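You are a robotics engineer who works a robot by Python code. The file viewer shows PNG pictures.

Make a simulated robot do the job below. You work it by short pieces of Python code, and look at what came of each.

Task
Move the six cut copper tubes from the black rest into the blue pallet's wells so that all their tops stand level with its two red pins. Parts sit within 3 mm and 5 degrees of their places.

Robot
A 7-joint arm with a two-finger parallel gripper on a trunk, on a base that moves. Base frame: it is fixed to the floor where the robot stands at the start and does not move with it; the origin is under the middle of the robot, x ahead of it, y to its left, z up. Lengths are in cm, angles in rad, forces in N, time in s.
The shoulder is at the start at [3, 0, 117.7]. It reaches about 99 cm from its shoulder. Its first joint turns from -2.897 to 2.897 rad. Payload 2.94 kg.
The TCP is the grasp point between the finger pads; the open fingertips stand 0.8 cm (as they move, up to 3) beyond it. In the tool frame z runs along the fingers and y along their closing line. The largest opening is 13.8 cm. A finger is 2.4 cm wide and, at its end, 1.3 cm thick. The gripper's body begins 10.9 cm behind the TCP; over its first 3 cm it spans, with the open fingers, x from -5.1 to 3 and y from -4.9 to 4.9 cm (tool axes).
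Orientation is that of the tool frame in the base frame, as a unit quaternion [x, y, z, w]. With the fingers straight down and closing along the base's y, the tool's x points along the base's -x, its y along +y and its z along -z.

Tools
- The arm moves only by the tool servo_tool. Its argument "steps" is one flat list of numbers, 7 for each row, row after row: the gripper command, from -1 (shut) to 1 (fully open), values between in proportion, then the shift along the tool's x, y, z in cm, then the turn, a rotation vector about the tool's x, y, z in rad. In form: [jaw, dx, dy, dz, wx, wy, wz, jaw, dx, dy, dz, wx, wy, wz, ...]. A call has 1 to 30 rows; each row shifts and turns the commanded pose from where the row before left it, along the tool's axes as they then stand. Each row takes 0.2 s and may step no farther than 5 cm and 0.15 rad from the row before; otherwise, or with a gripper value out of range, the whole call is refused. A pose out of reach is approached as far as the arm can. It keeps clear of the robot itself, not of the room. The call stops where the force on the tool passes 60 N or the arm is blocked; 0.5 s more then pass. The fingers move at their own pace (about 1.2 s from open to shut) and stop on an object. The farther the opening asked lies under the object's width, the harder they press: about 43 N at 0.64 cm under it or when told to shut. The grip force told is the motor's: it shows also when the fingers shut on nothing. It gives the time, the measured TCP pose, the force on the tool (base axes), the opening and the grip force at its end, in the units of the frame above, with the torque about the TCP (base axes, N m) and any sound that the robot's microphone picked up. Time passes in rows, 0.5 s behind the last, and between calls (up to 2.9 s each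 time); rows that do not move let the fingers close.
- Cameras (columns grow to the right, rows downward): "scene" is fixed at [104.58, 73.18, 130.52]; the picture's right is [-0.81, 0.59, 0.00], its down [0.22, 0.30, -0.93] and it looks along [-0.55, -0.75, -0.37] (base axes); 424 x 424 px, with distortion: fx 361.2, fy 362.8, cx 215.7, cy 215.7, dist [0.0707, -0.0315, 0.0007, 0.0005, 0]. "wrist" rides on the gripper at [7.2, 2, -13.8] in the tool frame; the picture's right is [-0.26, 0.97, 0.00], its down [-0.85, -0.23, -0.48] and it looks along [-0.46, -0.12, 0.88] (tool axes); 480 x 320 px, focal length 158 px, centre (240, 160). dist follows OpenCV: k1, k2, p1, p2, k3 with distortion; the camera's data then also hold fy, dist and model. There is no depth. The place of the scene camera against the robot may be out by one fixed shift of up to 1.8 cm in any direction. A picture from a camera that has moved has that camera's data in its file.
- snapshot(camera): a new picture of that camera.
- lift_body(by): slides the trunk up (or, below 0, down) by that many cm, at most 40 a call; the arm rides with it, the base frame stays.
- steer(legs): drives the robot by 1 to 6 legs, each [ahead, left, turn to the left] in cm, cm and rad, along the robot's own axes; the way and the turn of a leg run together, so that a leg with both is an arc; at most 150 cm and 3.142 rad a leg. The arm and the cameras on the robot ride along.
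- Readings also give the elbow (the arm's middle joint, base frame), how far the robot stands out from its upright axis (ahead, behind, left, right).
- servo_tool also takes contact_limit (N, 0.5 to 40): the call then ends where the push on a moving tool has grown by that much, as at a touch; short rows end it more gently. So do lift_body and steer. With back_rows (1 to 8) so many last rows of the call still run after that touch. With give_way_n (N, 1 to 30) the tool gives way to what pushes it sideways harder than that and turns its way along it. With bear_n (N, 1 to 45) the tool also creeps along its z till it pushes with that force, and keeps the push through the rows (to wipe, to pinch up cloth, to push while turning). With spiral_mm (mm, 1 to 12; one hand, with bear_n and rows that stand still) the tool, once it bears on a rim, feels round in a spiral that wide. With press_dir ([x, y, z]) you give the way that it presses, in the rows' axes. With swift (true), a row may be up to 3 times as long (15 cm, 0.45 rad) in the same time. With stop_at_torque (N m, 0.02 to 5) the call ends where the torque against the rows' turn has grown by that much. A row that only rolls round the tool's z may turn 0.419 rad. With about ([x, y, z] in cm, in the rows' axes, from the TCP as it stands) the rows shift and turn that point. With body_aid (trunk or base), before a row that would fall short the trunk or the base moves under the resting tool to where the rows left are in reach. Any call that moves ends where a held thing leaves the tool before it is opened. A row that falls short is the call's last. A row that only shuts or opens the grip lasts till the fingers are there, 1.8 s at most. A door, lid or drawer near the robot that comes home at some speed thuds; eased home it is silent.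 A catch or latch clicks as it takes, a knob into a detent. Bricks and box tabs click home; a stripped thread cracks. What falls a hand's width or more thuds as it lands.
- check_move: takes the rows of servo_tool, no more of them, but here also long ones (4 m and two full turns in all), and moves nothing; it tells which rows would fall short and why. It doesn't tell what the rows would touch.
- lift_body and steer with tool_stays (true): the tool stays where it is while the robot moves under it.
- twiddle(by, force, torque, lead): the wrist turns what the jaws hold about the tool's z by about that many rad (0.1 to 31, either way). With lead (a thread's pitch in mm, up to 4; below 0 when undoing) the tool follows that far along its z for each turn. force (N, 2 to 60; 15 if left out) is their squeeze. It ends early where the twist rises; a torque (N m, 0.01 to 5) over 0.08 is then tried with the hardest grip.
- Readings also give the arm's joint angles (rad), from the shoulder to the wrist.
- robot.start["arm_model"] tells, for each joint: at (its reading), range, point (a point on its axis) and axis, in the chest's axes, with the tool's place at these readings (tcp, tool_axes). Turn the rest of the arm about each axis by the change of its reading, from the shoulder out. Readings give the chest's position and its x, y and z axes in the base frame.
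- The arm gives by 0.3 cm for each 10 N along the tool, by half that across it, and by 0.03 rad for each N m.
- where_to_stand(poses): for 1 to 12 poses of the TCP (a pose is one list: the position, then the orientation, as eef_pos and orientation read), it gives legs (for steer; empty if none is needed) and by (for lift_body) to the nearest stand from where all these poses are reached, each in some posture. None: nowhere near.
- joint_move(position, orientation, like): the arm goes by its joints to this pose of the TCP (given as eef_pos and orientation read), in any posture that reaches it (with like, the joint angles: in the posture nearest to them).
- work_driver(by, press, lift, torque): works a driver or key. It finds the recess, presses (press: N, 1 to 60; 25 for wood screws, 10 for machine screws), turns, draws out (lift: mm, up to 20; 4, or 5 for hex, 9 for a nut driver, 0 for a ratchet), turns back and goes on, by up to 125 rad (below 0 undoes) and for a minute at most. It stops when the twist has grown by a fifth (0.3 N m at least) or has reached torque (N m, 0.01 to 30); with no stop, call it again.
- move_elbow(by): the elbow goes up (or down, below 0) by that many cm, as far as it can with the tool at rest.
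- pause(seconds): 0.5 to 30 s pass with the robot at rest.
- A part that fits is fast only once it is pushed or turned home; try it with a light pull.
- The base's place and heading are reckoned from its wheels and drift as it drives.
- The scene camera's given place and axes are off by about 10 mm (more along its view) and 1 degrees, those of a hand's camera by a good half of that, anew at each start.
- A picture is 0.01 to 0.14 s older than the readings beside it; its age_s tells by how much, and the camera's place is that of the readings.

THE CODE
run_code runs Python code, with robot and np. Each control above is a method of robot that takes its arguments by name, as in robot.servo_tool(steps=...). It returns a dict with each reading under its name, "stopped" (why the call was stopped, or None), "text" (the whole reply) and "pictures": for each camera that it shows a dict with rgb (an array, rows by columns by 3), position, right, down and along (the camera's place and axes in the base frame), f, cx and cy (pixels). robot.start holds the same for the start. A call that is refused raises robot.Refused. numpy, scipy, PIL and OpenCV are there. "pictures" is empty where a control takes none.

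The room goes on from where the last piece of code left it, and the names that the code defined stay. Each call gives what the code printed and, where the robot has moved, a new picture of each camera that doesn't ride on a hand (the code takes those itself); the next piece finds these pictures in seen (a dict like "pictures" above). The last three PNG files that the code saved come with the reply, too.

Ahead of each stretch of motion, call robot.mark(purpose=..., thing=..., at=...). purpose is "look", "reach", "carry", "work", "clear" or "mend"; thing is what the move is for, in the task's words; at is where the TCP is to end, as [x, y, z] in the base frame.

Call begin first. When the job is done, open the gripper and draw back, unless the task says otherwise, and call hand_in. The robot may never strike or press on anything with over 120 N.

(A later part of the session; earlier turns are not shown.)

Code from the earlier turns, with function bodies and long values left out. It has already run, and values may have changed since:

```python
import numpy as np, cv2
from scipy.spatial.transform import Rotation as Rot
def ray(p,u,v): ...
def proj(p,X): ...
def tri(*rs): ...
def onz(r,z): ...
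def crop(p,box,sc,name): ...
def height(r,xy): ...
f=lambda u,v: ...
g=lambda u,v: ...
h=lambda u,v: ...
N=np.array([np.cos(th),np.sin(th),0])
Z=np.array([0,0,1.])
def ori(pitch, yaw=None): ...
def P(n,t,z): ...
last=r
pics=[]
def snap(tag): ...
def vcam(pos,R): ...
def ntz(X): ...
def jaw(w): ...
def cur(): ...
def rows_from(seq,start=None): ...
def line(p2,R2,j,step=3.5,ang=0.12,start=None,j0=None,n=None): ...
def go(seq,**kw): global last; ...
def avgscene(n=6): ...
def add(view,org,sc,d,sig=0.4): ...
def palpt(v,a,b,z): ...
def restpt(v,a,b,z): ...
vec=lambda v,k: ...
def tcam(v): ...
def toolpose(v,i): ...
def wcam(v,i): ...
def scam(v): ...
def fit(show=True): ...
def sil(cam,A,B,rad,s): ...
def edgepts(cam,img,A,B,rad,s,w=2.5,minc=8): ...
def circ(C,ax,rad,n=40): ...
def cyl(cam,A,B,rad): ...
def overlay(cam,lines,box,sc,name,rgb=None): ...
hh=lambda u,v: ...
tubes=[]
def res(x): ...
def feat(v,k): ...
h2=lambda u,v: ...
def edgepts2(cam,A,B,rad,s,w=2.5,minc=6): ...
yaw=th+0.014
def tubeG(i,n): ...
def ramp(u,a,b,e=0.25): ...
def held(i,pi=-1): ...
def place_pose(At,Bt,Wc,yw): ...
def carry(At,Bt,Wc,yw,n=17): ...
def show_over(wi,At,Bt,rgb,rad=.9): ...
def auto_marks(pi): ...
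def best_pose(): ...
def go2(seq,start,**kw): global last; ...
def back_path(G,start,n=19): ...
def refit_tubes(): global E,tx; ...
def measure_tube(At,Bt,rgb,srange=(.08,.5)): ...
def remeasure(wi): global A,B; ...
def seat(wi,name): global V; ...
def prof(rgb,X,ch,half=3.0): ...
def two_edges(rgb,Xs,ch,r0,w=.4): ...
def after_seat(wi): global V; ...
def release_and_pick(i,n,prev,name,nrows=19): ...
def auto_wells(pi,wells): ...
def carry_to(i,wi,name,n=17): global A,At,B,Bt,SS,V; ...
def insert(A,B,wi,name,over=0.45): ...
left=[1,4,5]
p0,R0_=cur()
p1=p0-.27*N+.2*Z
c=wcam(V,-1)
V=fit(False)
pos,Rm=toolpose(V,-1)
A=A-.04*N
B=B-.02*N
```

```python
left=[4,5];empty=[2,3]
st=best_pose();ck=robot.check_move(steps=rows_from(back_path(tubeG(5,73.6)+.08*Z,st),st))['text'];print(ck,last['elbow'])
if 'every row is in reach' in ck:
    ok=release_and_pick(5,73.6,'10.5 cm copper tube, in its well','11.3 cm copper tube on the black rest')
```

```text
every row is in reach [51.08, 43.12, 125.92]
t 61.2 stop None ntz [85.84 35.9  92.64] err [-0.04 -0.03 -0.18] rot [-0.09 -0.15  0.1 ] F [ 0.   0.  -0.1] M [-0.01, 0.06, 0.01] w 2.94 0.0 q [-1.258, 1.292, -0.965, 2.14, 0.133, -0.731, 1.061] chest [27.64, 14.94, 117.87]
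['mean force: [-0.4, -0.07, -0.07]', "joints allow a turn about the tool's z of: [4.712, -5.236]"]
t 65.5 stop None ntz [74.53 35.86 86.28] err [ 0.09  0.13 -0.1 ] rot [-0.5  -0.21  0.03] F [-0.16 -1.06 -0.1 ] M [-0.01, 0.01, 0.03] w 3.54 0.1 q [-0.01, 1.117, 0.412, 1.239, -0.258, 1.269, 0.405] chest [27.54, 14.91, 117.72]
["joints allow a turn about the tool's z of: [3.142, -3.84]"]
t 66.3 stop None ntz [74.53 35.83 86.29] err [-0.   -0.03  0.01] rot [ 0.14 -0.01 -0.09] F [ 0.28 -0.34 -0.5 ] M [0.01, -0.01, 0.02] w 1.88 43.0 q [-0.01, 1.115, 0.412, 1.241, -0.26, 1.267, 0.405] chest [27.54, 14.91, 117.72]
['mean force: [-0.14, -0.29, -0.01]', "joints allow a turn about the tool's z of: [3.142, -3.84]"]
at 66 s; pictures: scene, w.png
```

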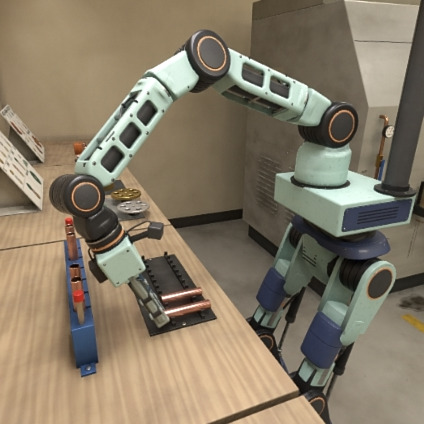

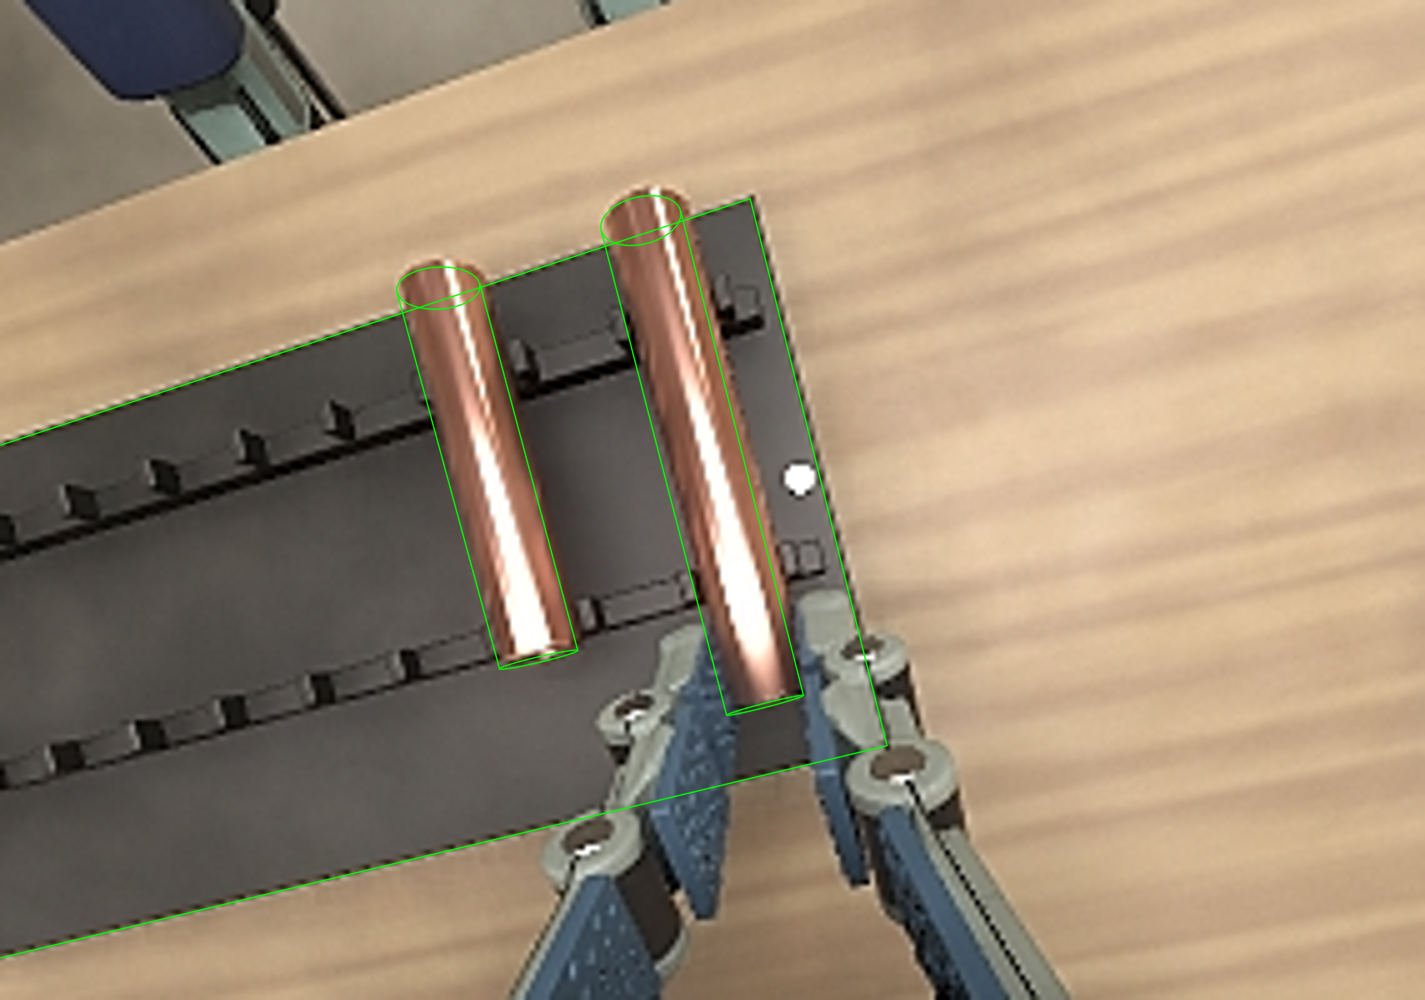

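```python
add(len(pics)-1,(85,20),5,{'pl-+':(756,195),'scr':(799,478)},0.35);V=fit(False)
for i in (4,5): tubes[i]=[tubeG(i,tubes[i][0]@N-.13),tubeG(i,tubes[i][1]@N-.07)]
carry_to(5,2,'11.3 cm copper tube, to its well in the blue pallet',n=18)
```

```text
t 70.4 stop None ntz [ 86.22  21.08 102.67] err [-0.02  0.13 -0.08] rot [ 0.09  0.36 -0.3 ] F [-0.36  0.22 -1.5 ] M [0.0, 0.03, 0.01] w 1.88 43.2 q [-0.531, 0.644, -0.6, 2.3, -0.164, -0.867, 0.424] chest [27.55, 14.91, 117.72]
["joints allow a turn about the tool's z of: [5.061, -5.061]"]
['m0', 'm1'] ['w2', 'w3']
len 11.316929228994695 need 11.302150690420993
tube fit [0.09 0.   0.08 0.02 0.93 0.89] 40 24 0.4
[88.05 20.95 91.29] [ 88.11  21.07 102.6 ] [88.08 20.99 90.07]
origins (144, 17) (29, 173)
at 70 s; pictures: scene, w2.png, s.png
```

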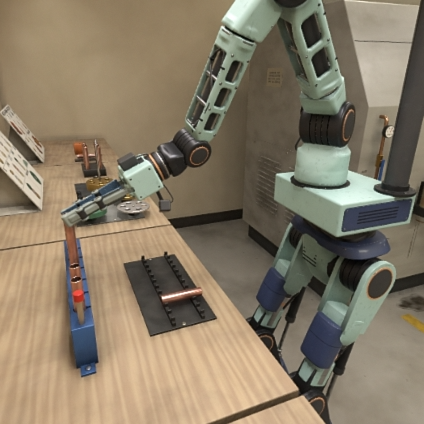

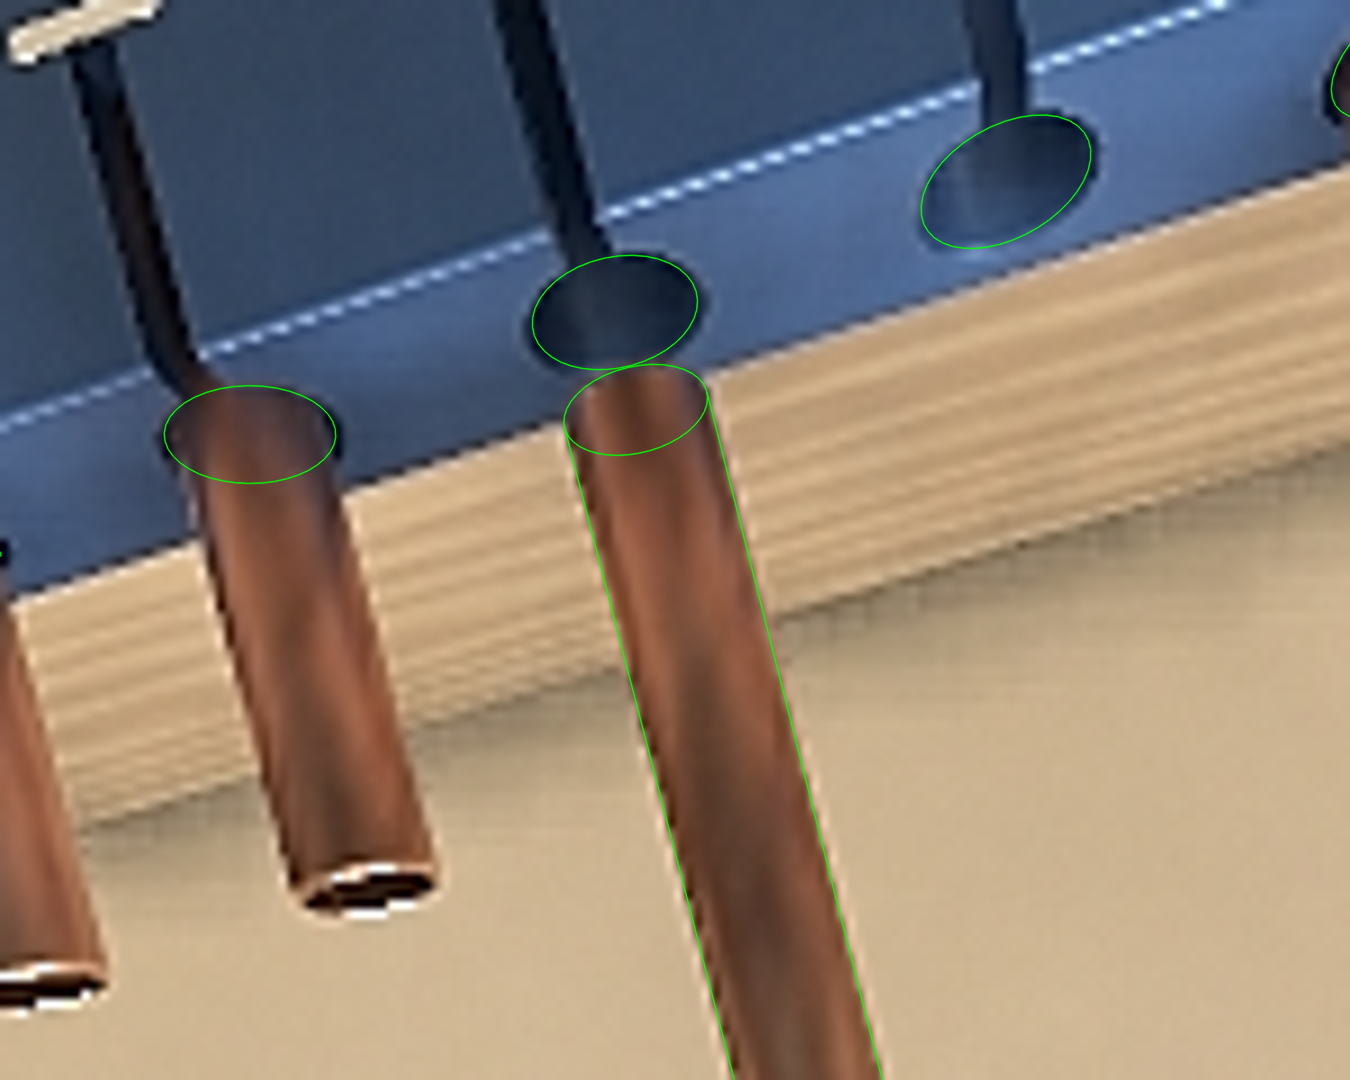

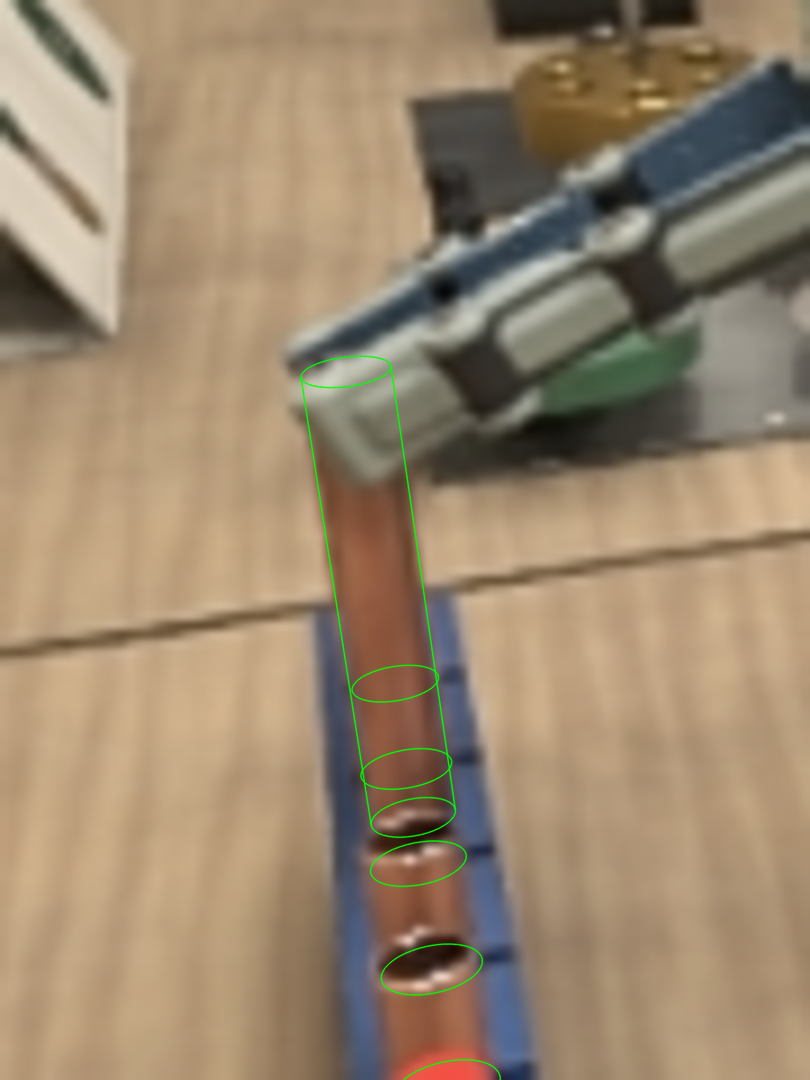

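```python
r=insert(A,B,2,'11.3 cm copper tube, into its well in the blue pallet',over=.35);after_seat(2)
```

```text
shift [ 0.02 -0.05  0.  ] tilt [ 0.37 -0.28  0.  ] D 6.584267915602368
t 74.8 stop stopped in row 11: the force on the tool changed by as much as was asked; the commanded pose now lies on the row's line, as far along as the tool got ntz [86.27 20.88 96.06] err [ 0.04 -0.15  0.29] rot [-0.   -0.18  0.03] F [ 0.58 -0.28  0.1 ] M [0.0, -0.03, -0.01] w 1.88 43.1 q [-0.489, 0.852, -0.543, 2.26, -0.093, -1.026, 0.454] chest [27.54, 14.91, 117.68]
["joints allow a turn about the tool's z of: [5.061, -3.491]", "stopped in row 11: the force on the tool changed by as much as was asked; the commanded pose now lies on the row's line, as far along as the tool got"]
went down 6.609999999999999
['m0', 'm1', 'm2', 'm3']
top [88.12 20.9  96.03] bottom [88.1  20.9  84.71] [88.09 20.98 90.08] 96.02709705601129
at 75 s; pictures: scene, w.png
```

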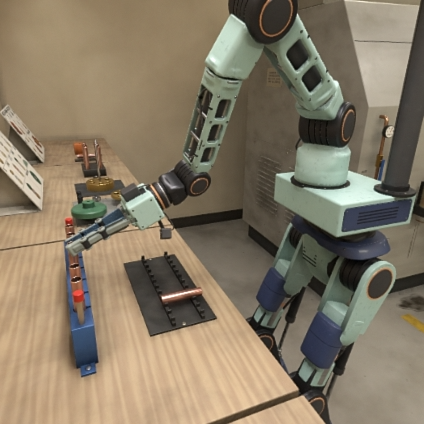

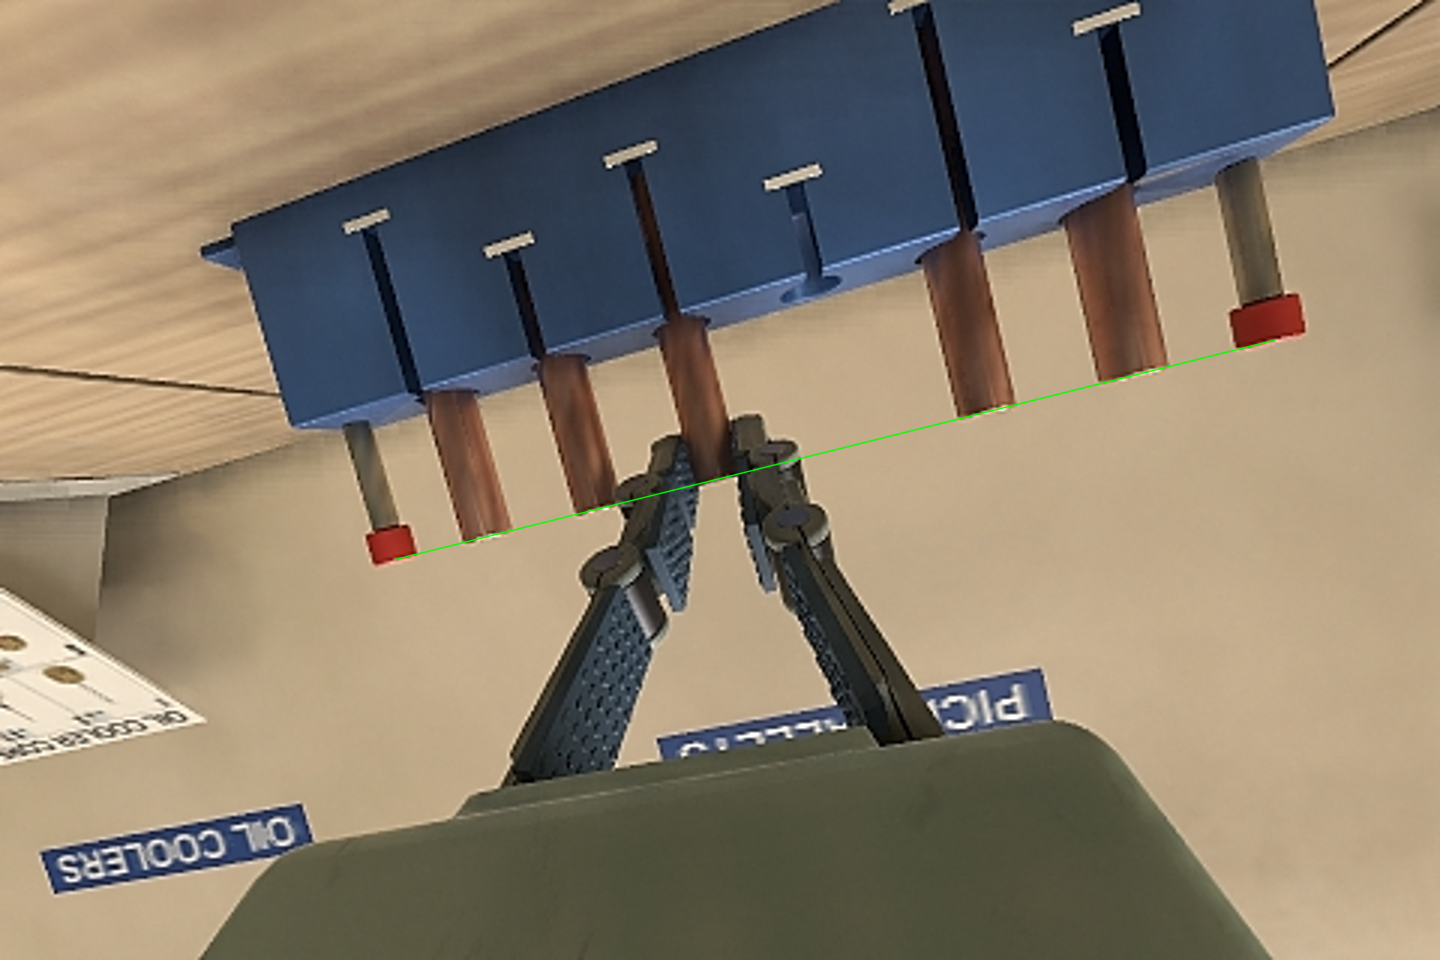

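```python
left=[4];empty=[3]
st=best_pose();ck=robot.check_move(steps=rows_from(back_path(tubeG(4,69.2)+.08*Z,st),st))['text'];print(ck)
if 'every row is in reach' in ck:
    ok=release_and_pick(4,69.2,'11.3 cm copper tube, in its well','shortest copper tube on the black rest')
```

```text
every row is in reach
t 75.5 stop None ntz [86.21 20.89 95.94] err [-0.07  0.02 -0.26] rot [-0.08 -0.09  0.09] F [-0.37 -0.19 -0.5 ] M [-0.01, 0.02, -0.01] w 2.91 0.1 q [-0.492, 0.852, -0.541, 2.258, -0.091, -1.025, 0.452] chest [27.54, 14.91, 117.68]
['mean force: [-0.1, 0.31, 0.0]', "joints allow a turn about the tool's z of: [5.061, -3.491]"]
t 79.7 stop None ntz [70.03 30.88 86.28] err [-0.02  0.18 -0.1 ] rot [-0.48 -0.21 -0.08] F [-0.39 -0.09 -0.6 ] M [0.01, 0.0, -0.02] w 3.52 0.0 q [0.141, 1.007, 0.475, 1.52, -0.335, 1.138, 0.417] chest [27.57, 14.79, 117.75]
["joints allow a turn about the tool's z of: [3.491, -3.84]"]
t 80.4 stop None ntz [70.08 30.85 86.25] err [ 0.06 -0.03 -0.03] rot [ 0.11 -0.01  0.02] F [ 0.28 -0.76 -0.1 ] M [-0.05, -0.03, 0.02] w 1.94 43.0 q [0.143, 1.009, 0.473, 1.52, -0.335, 1.138, 0.417] chest [27.57, 14.78, 117.75]
['mean force: [-0.15, -0.64, -0.23]', "joints allow a turn about the tool's z of: [3.491, -3.84]"]
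at 80 s; pictures: scene, w.png
```

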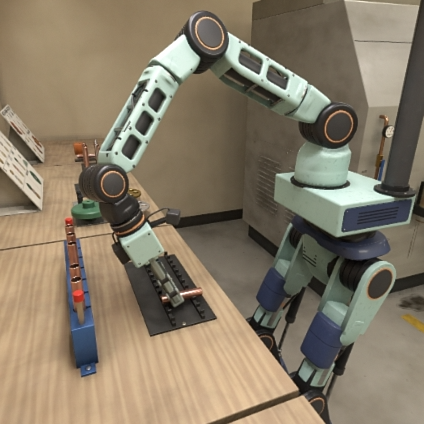

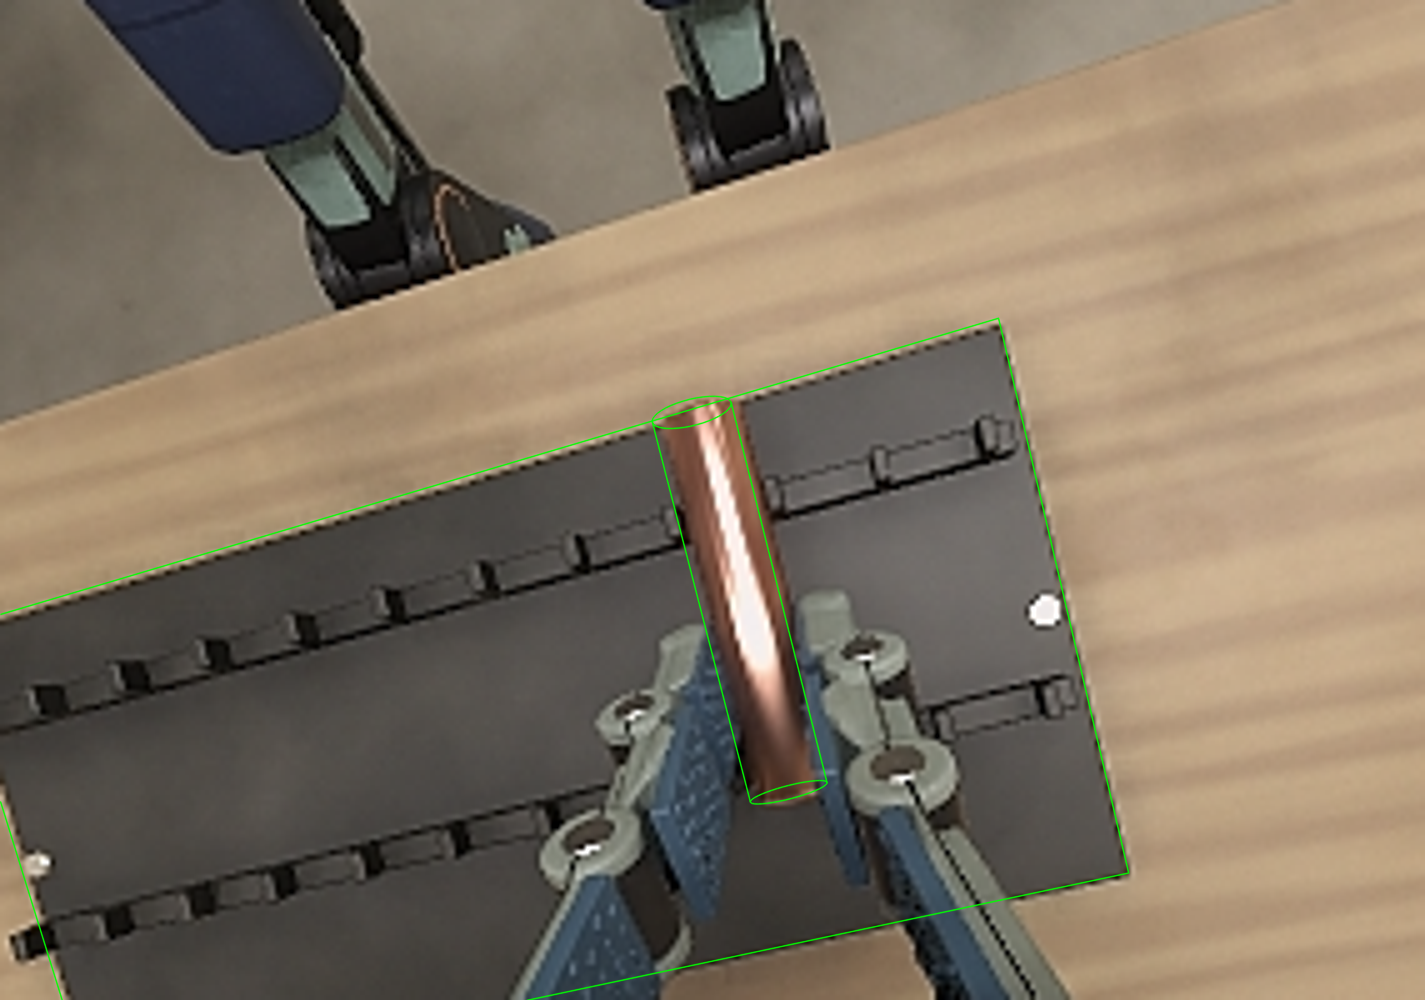

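```python
add(len(pics)-1,(85,20),5,{'pl-+':(1001,324),'scr':(1045,609),'pl++':(1129,876),'scr-':(36,863)},0.35);V=fit(False)
carry_to(4,3,'shortest copper tube, to the shallowest well of the blue pallet',n=17)
```

```text
t 84.4 stop None ntz [86.25 26.15 98.13] err [0.04 0.2  0.01] rot [-0.03 -0.18 -0.59] F [-0.35 -0.7  -0.2 ] M [-0.02, 0.06, 0.01] w 1.94 43.0 q [-0.941, 1.0, -0.895, 2.267, -0.056, -0.93, 0.801] chest [27.61, 15.01, 117.73]
["joints allow a turn about the tool's z of: [4.887, -2.618]"]
['m0', 'm1', 'm2', 'm3'] ['w3']
len 8.94690610188953 need 8.91642177690965
tube fit [0.1  0.04 0.07 0.01 0.93 1.  ] 40 24 0.25
[88.09 26.09 91.37] [ 88.04  26.17 100.32] [88.03 25.98 90.07]
origins (155, 58) (30, 185)
at 84 s; pictures: scene, w2.png, s.png
```

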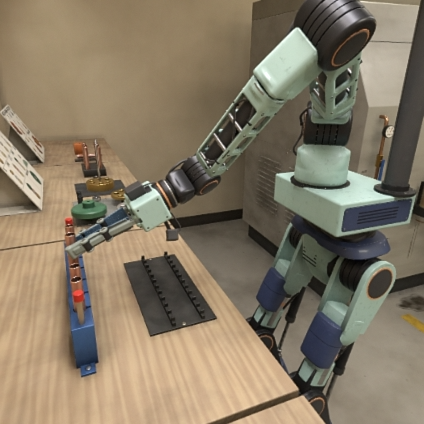

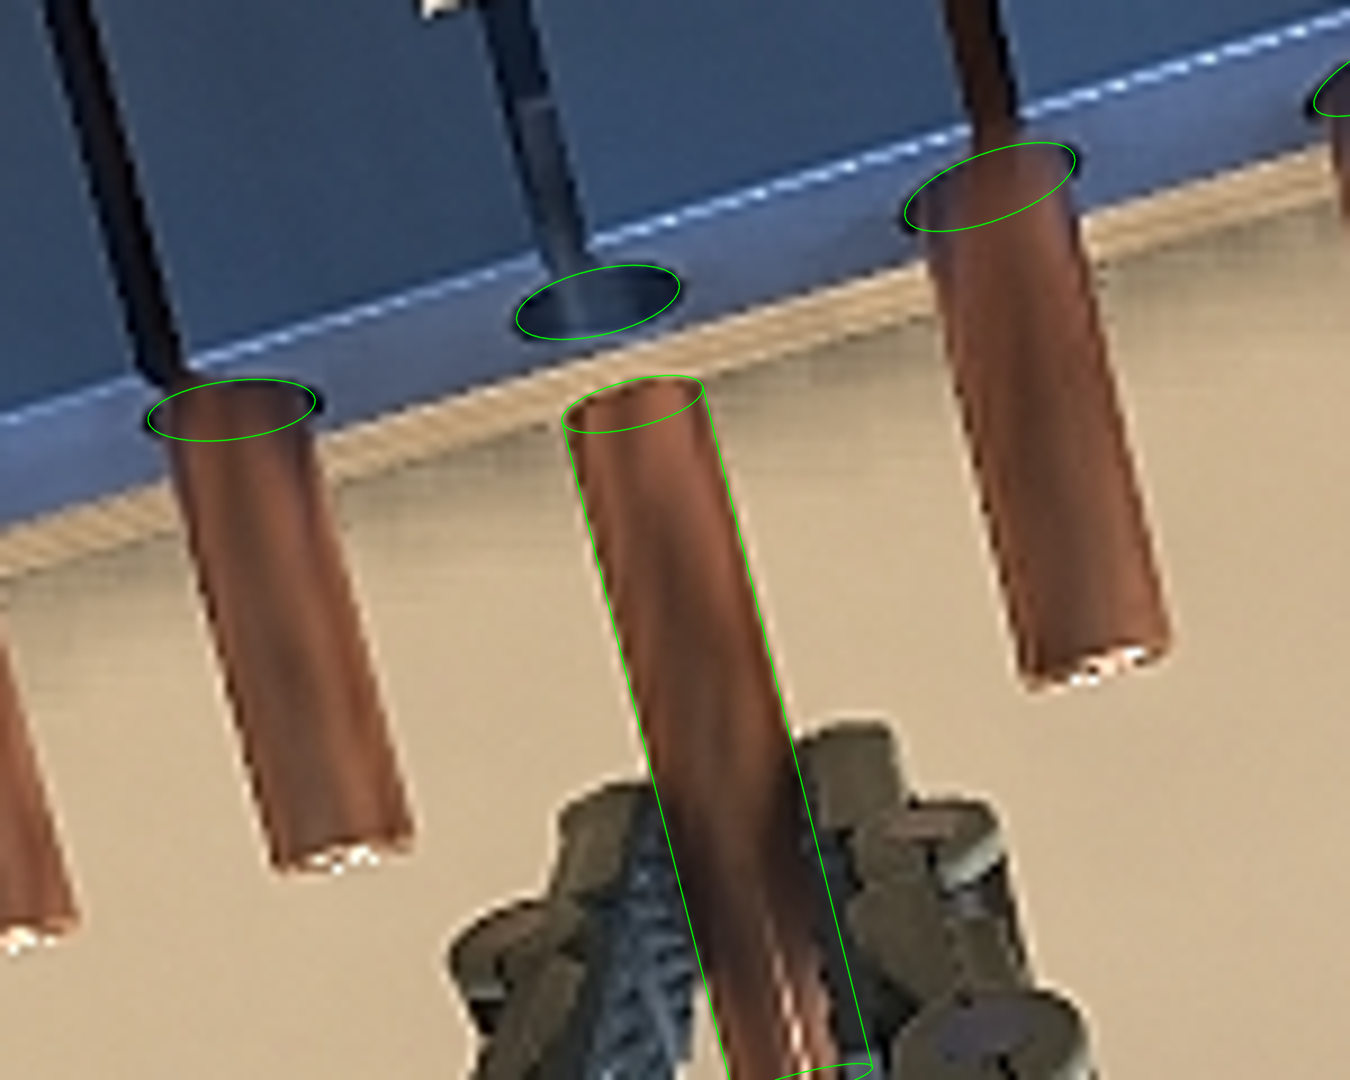

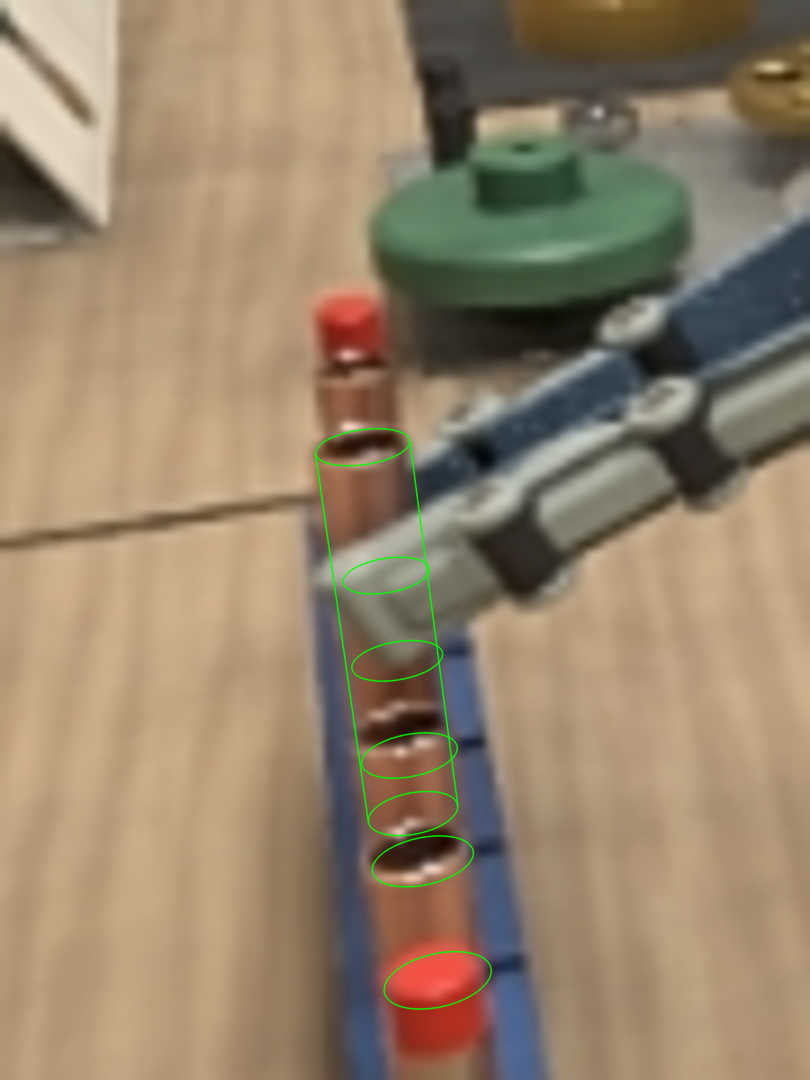

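```python
r=insert(A-.02*N,B,3,'shortest copper tube, into the shallowest well of the blue pallet',over=.35);after_seat(3)
```

```text
shift [-0.01 -0.11  0.  ] tilt [ 0.  0. -0.] D 4.299323756603997
t 87.9 stop stopped in row 11: the force on the tool changed by as much as was asked; the commanded pose now lies on the row's line, as far along as the tool got ntz [86.19 26.06 93.94] err [-0.05  0.02  0.43] rot [0.22 0.   0.13] F [0.15 0.24 0.9 ] M [0.01, -0.01, -0.01] w 1.94 42.5 q [-0.902, 1.121, -0.829, 2.229, 0.024, -0.995, 0.81] chest [27.58, 15.01, 117.77]
["joints allow a turn about the tool's z of: [4.887, -2.269]", "stopped in row 11: the force on the tool changed by as much as was asked; the commanded pose now lies on the row's line, as far along as the tool got"]
went down 4.189999999999998
['m0', 'm1', 'm2', 'm3', 'm4', 'm5']
top [87.94 26.   96.07] bottom [87.96 25.91 87.12] [88.03 25.97 90.08] 96.02590268012297
at 88 s; pictures: scene, w.png
```

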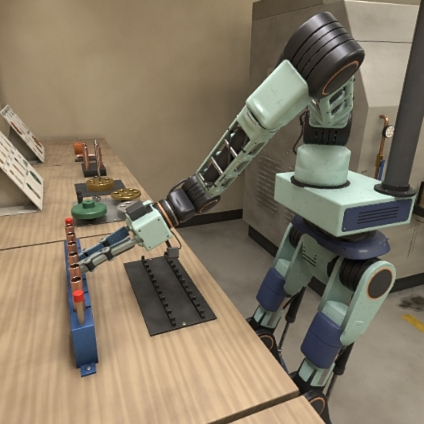

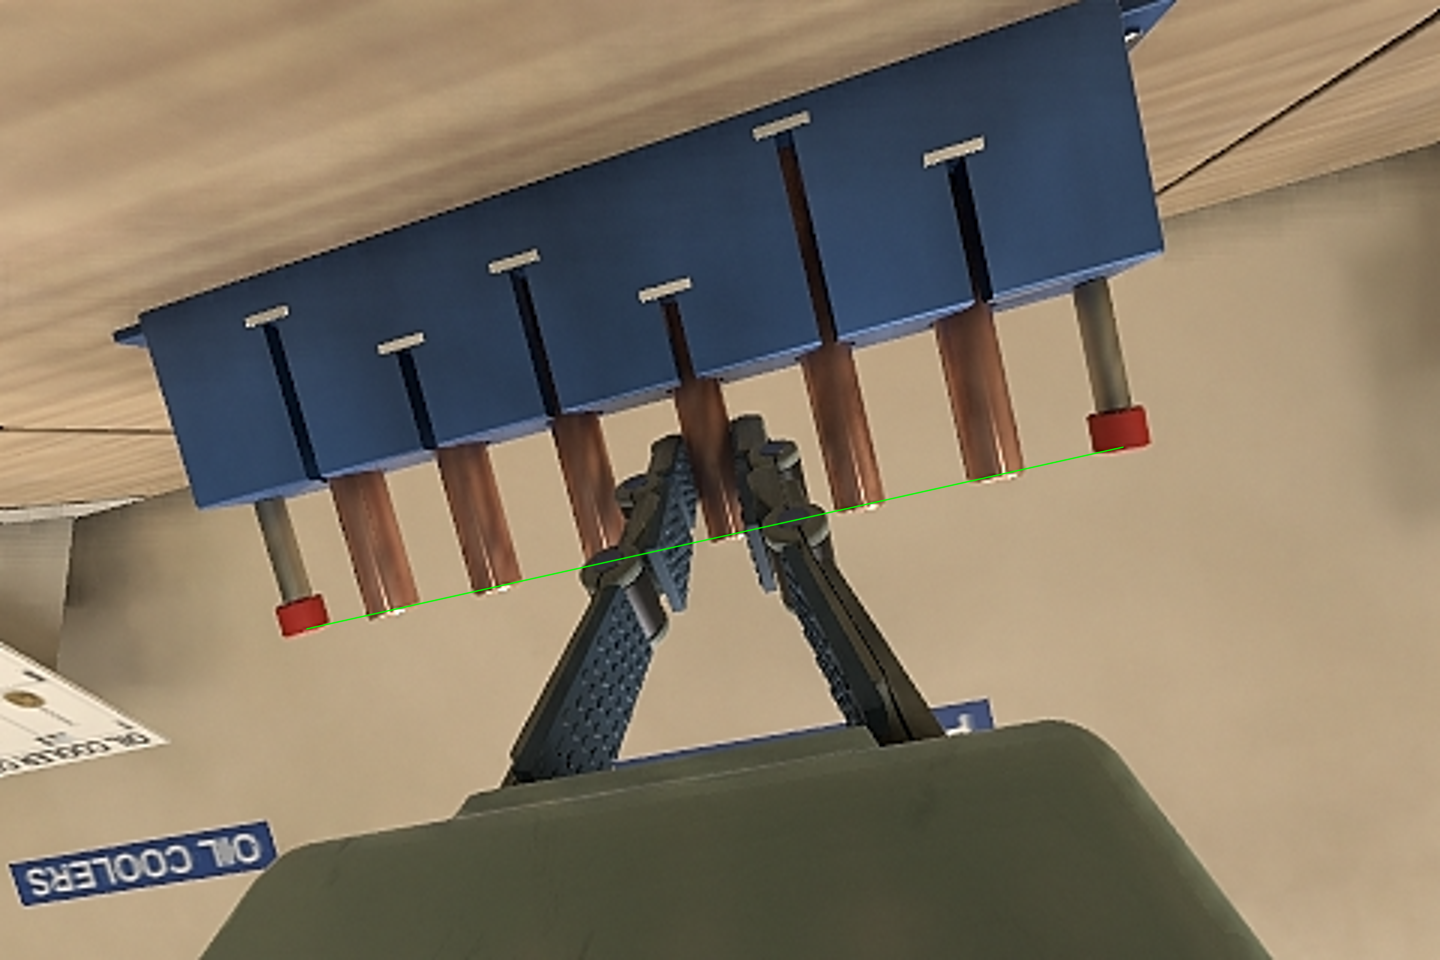

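```python
p0,R0_=cur();o1=jaw(2.9);seq=[(p0,R0_,o1)];n=9
rv=(R0_.inv()*ori(52,yaw)).as_rotvec()
for k in range(1,n+1):
    u=k/n
    seq.append((p0-8*N*ramp(u,0,.75,.3)+11*Z*ramp(u,0,1,.35),R0_*Rot.from_rotvec(rv*ramp(u,.2,1,.3)),o1 if k<6 else 1.))
ck=robot.check_move(steps=rows_from(seq))['text'];print(ck)
if 'every row is in reach' in ck:
    robot.mark(purpose='clear',thing='shortest copper tube, in its well',at=seq[-1][0].tolist())
    r=go(seq)
    p,w=snap('end');print(auto_marks(-1));V=fit(False);c=wcam(V,-1)
    L=[circ(feat(V,'w%d'%i)*[1,1,0]+V['pintop']*Z,Z,.93) for i in range(6)]+[circ(feat(V,k),Z,.7) for k in ('pin-','pin+')]
    crop(p,(0,0,480,320),3,'w.png')
    q=proj(c,np.vstack(L));b=(int(q[:,0].min())-12,int(q[:,1].min())-45,int(q[:,0].max())+12,int(q[:,1].max())+12)
    overlay(c,L,b,7,'w2.png')
    SS=avgscene();cs=scam(V);overlay(cs,L,(35,205,125,385),6,'s.png',SS['rgb'])
```

```text
every row is in reach
t 90.5 stop None ntz [ 78.24  25.75 105.1 ] err [ 0.06 -0.31  0.16] rot [-0.3  -0.1   0.34] F [-0.15 -0.24  0.1 ] M [0.03, -0.04, -0.03] w 13.8 0.2 q [-1.112, 0.485, -1.075, 2.442, -0.415, -0.517, 0.756] chest [27.59, 14.94, 117.93]
["joints allow a turn about the tool's z of: [5.061, -5.236]"]
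['m1', 'm2', 'm3', 'm5']
at 91 s; pictures: scene, w.png, w2.png, s.png
```

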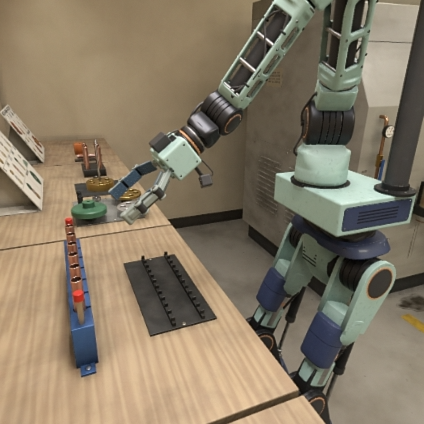

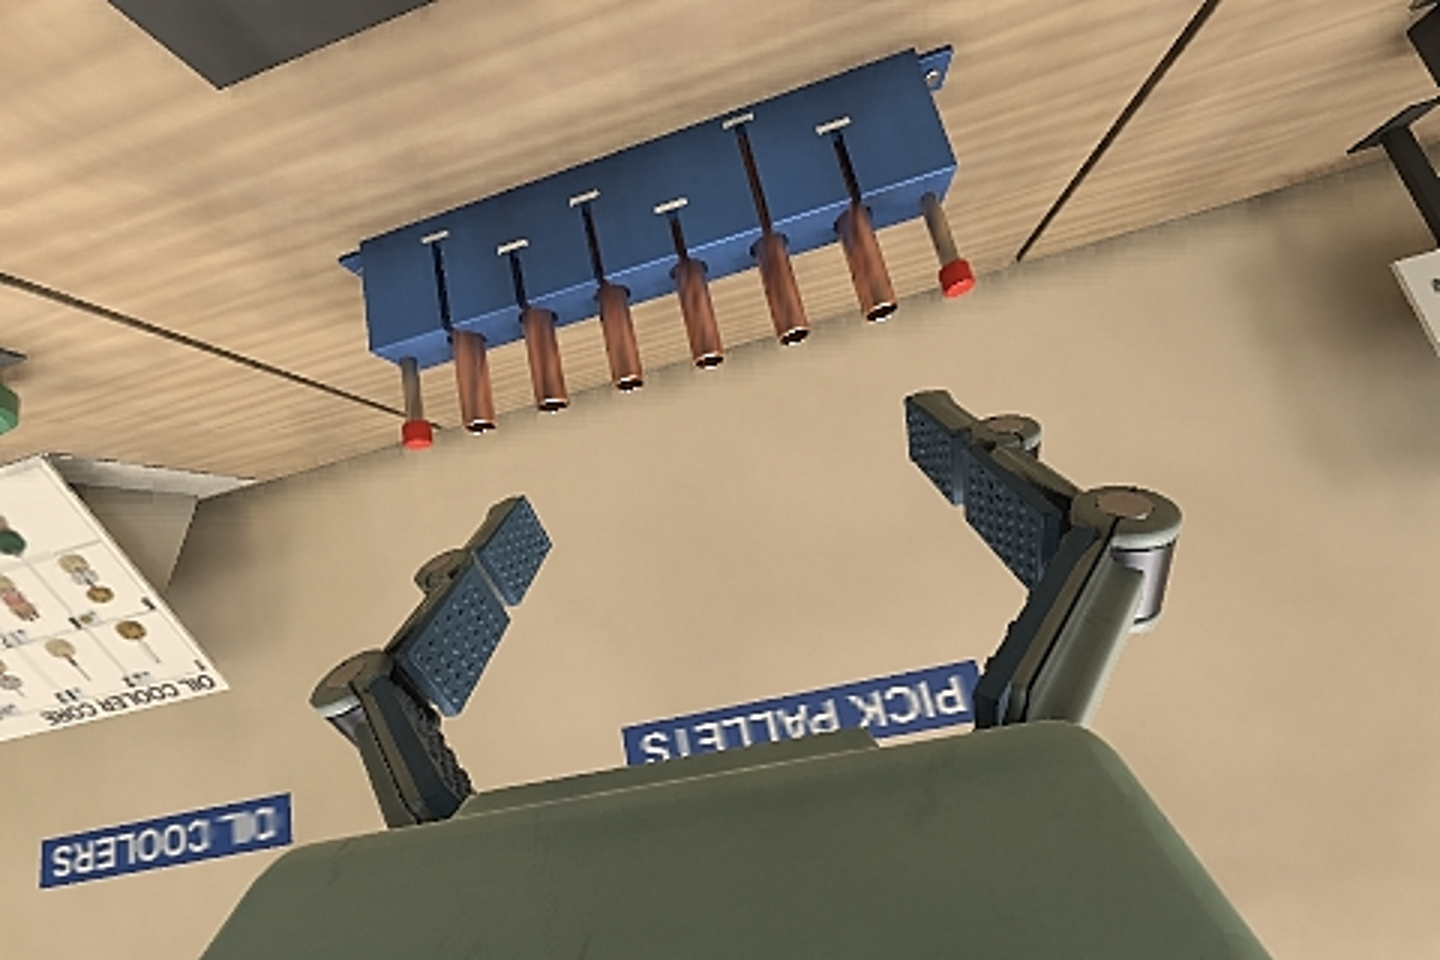

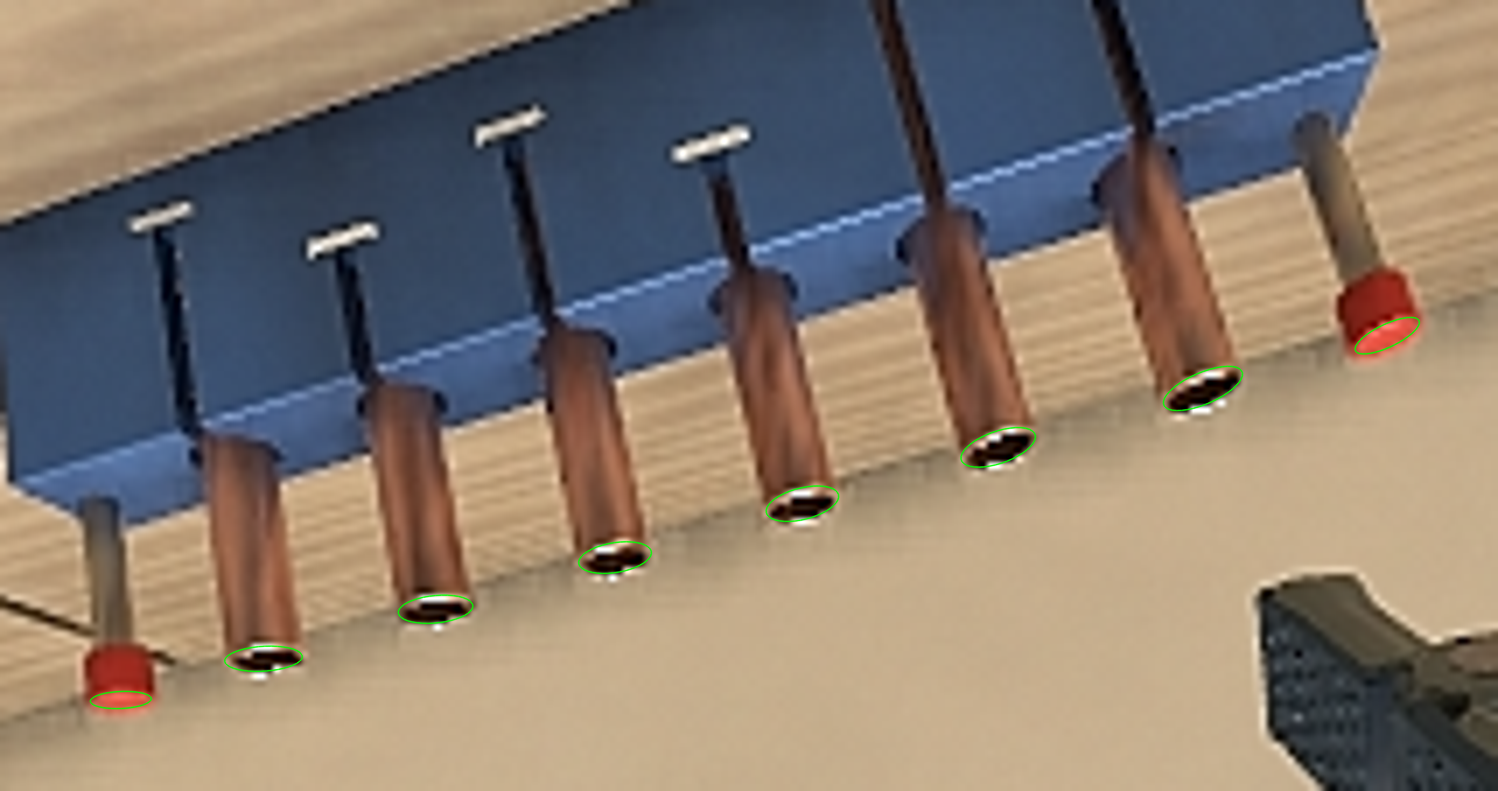

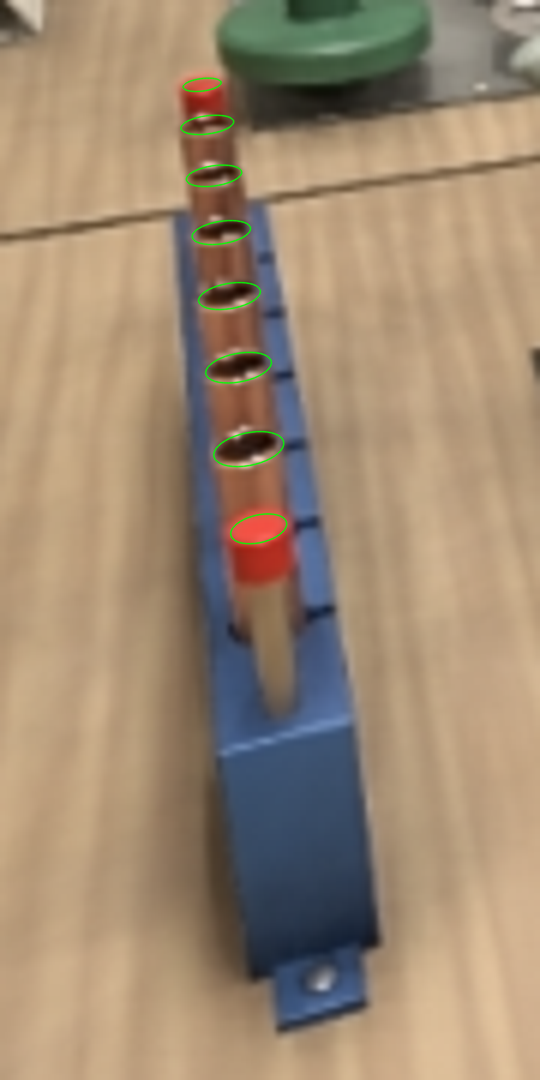

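Request:
hand_in()

```text
Handed in.
```

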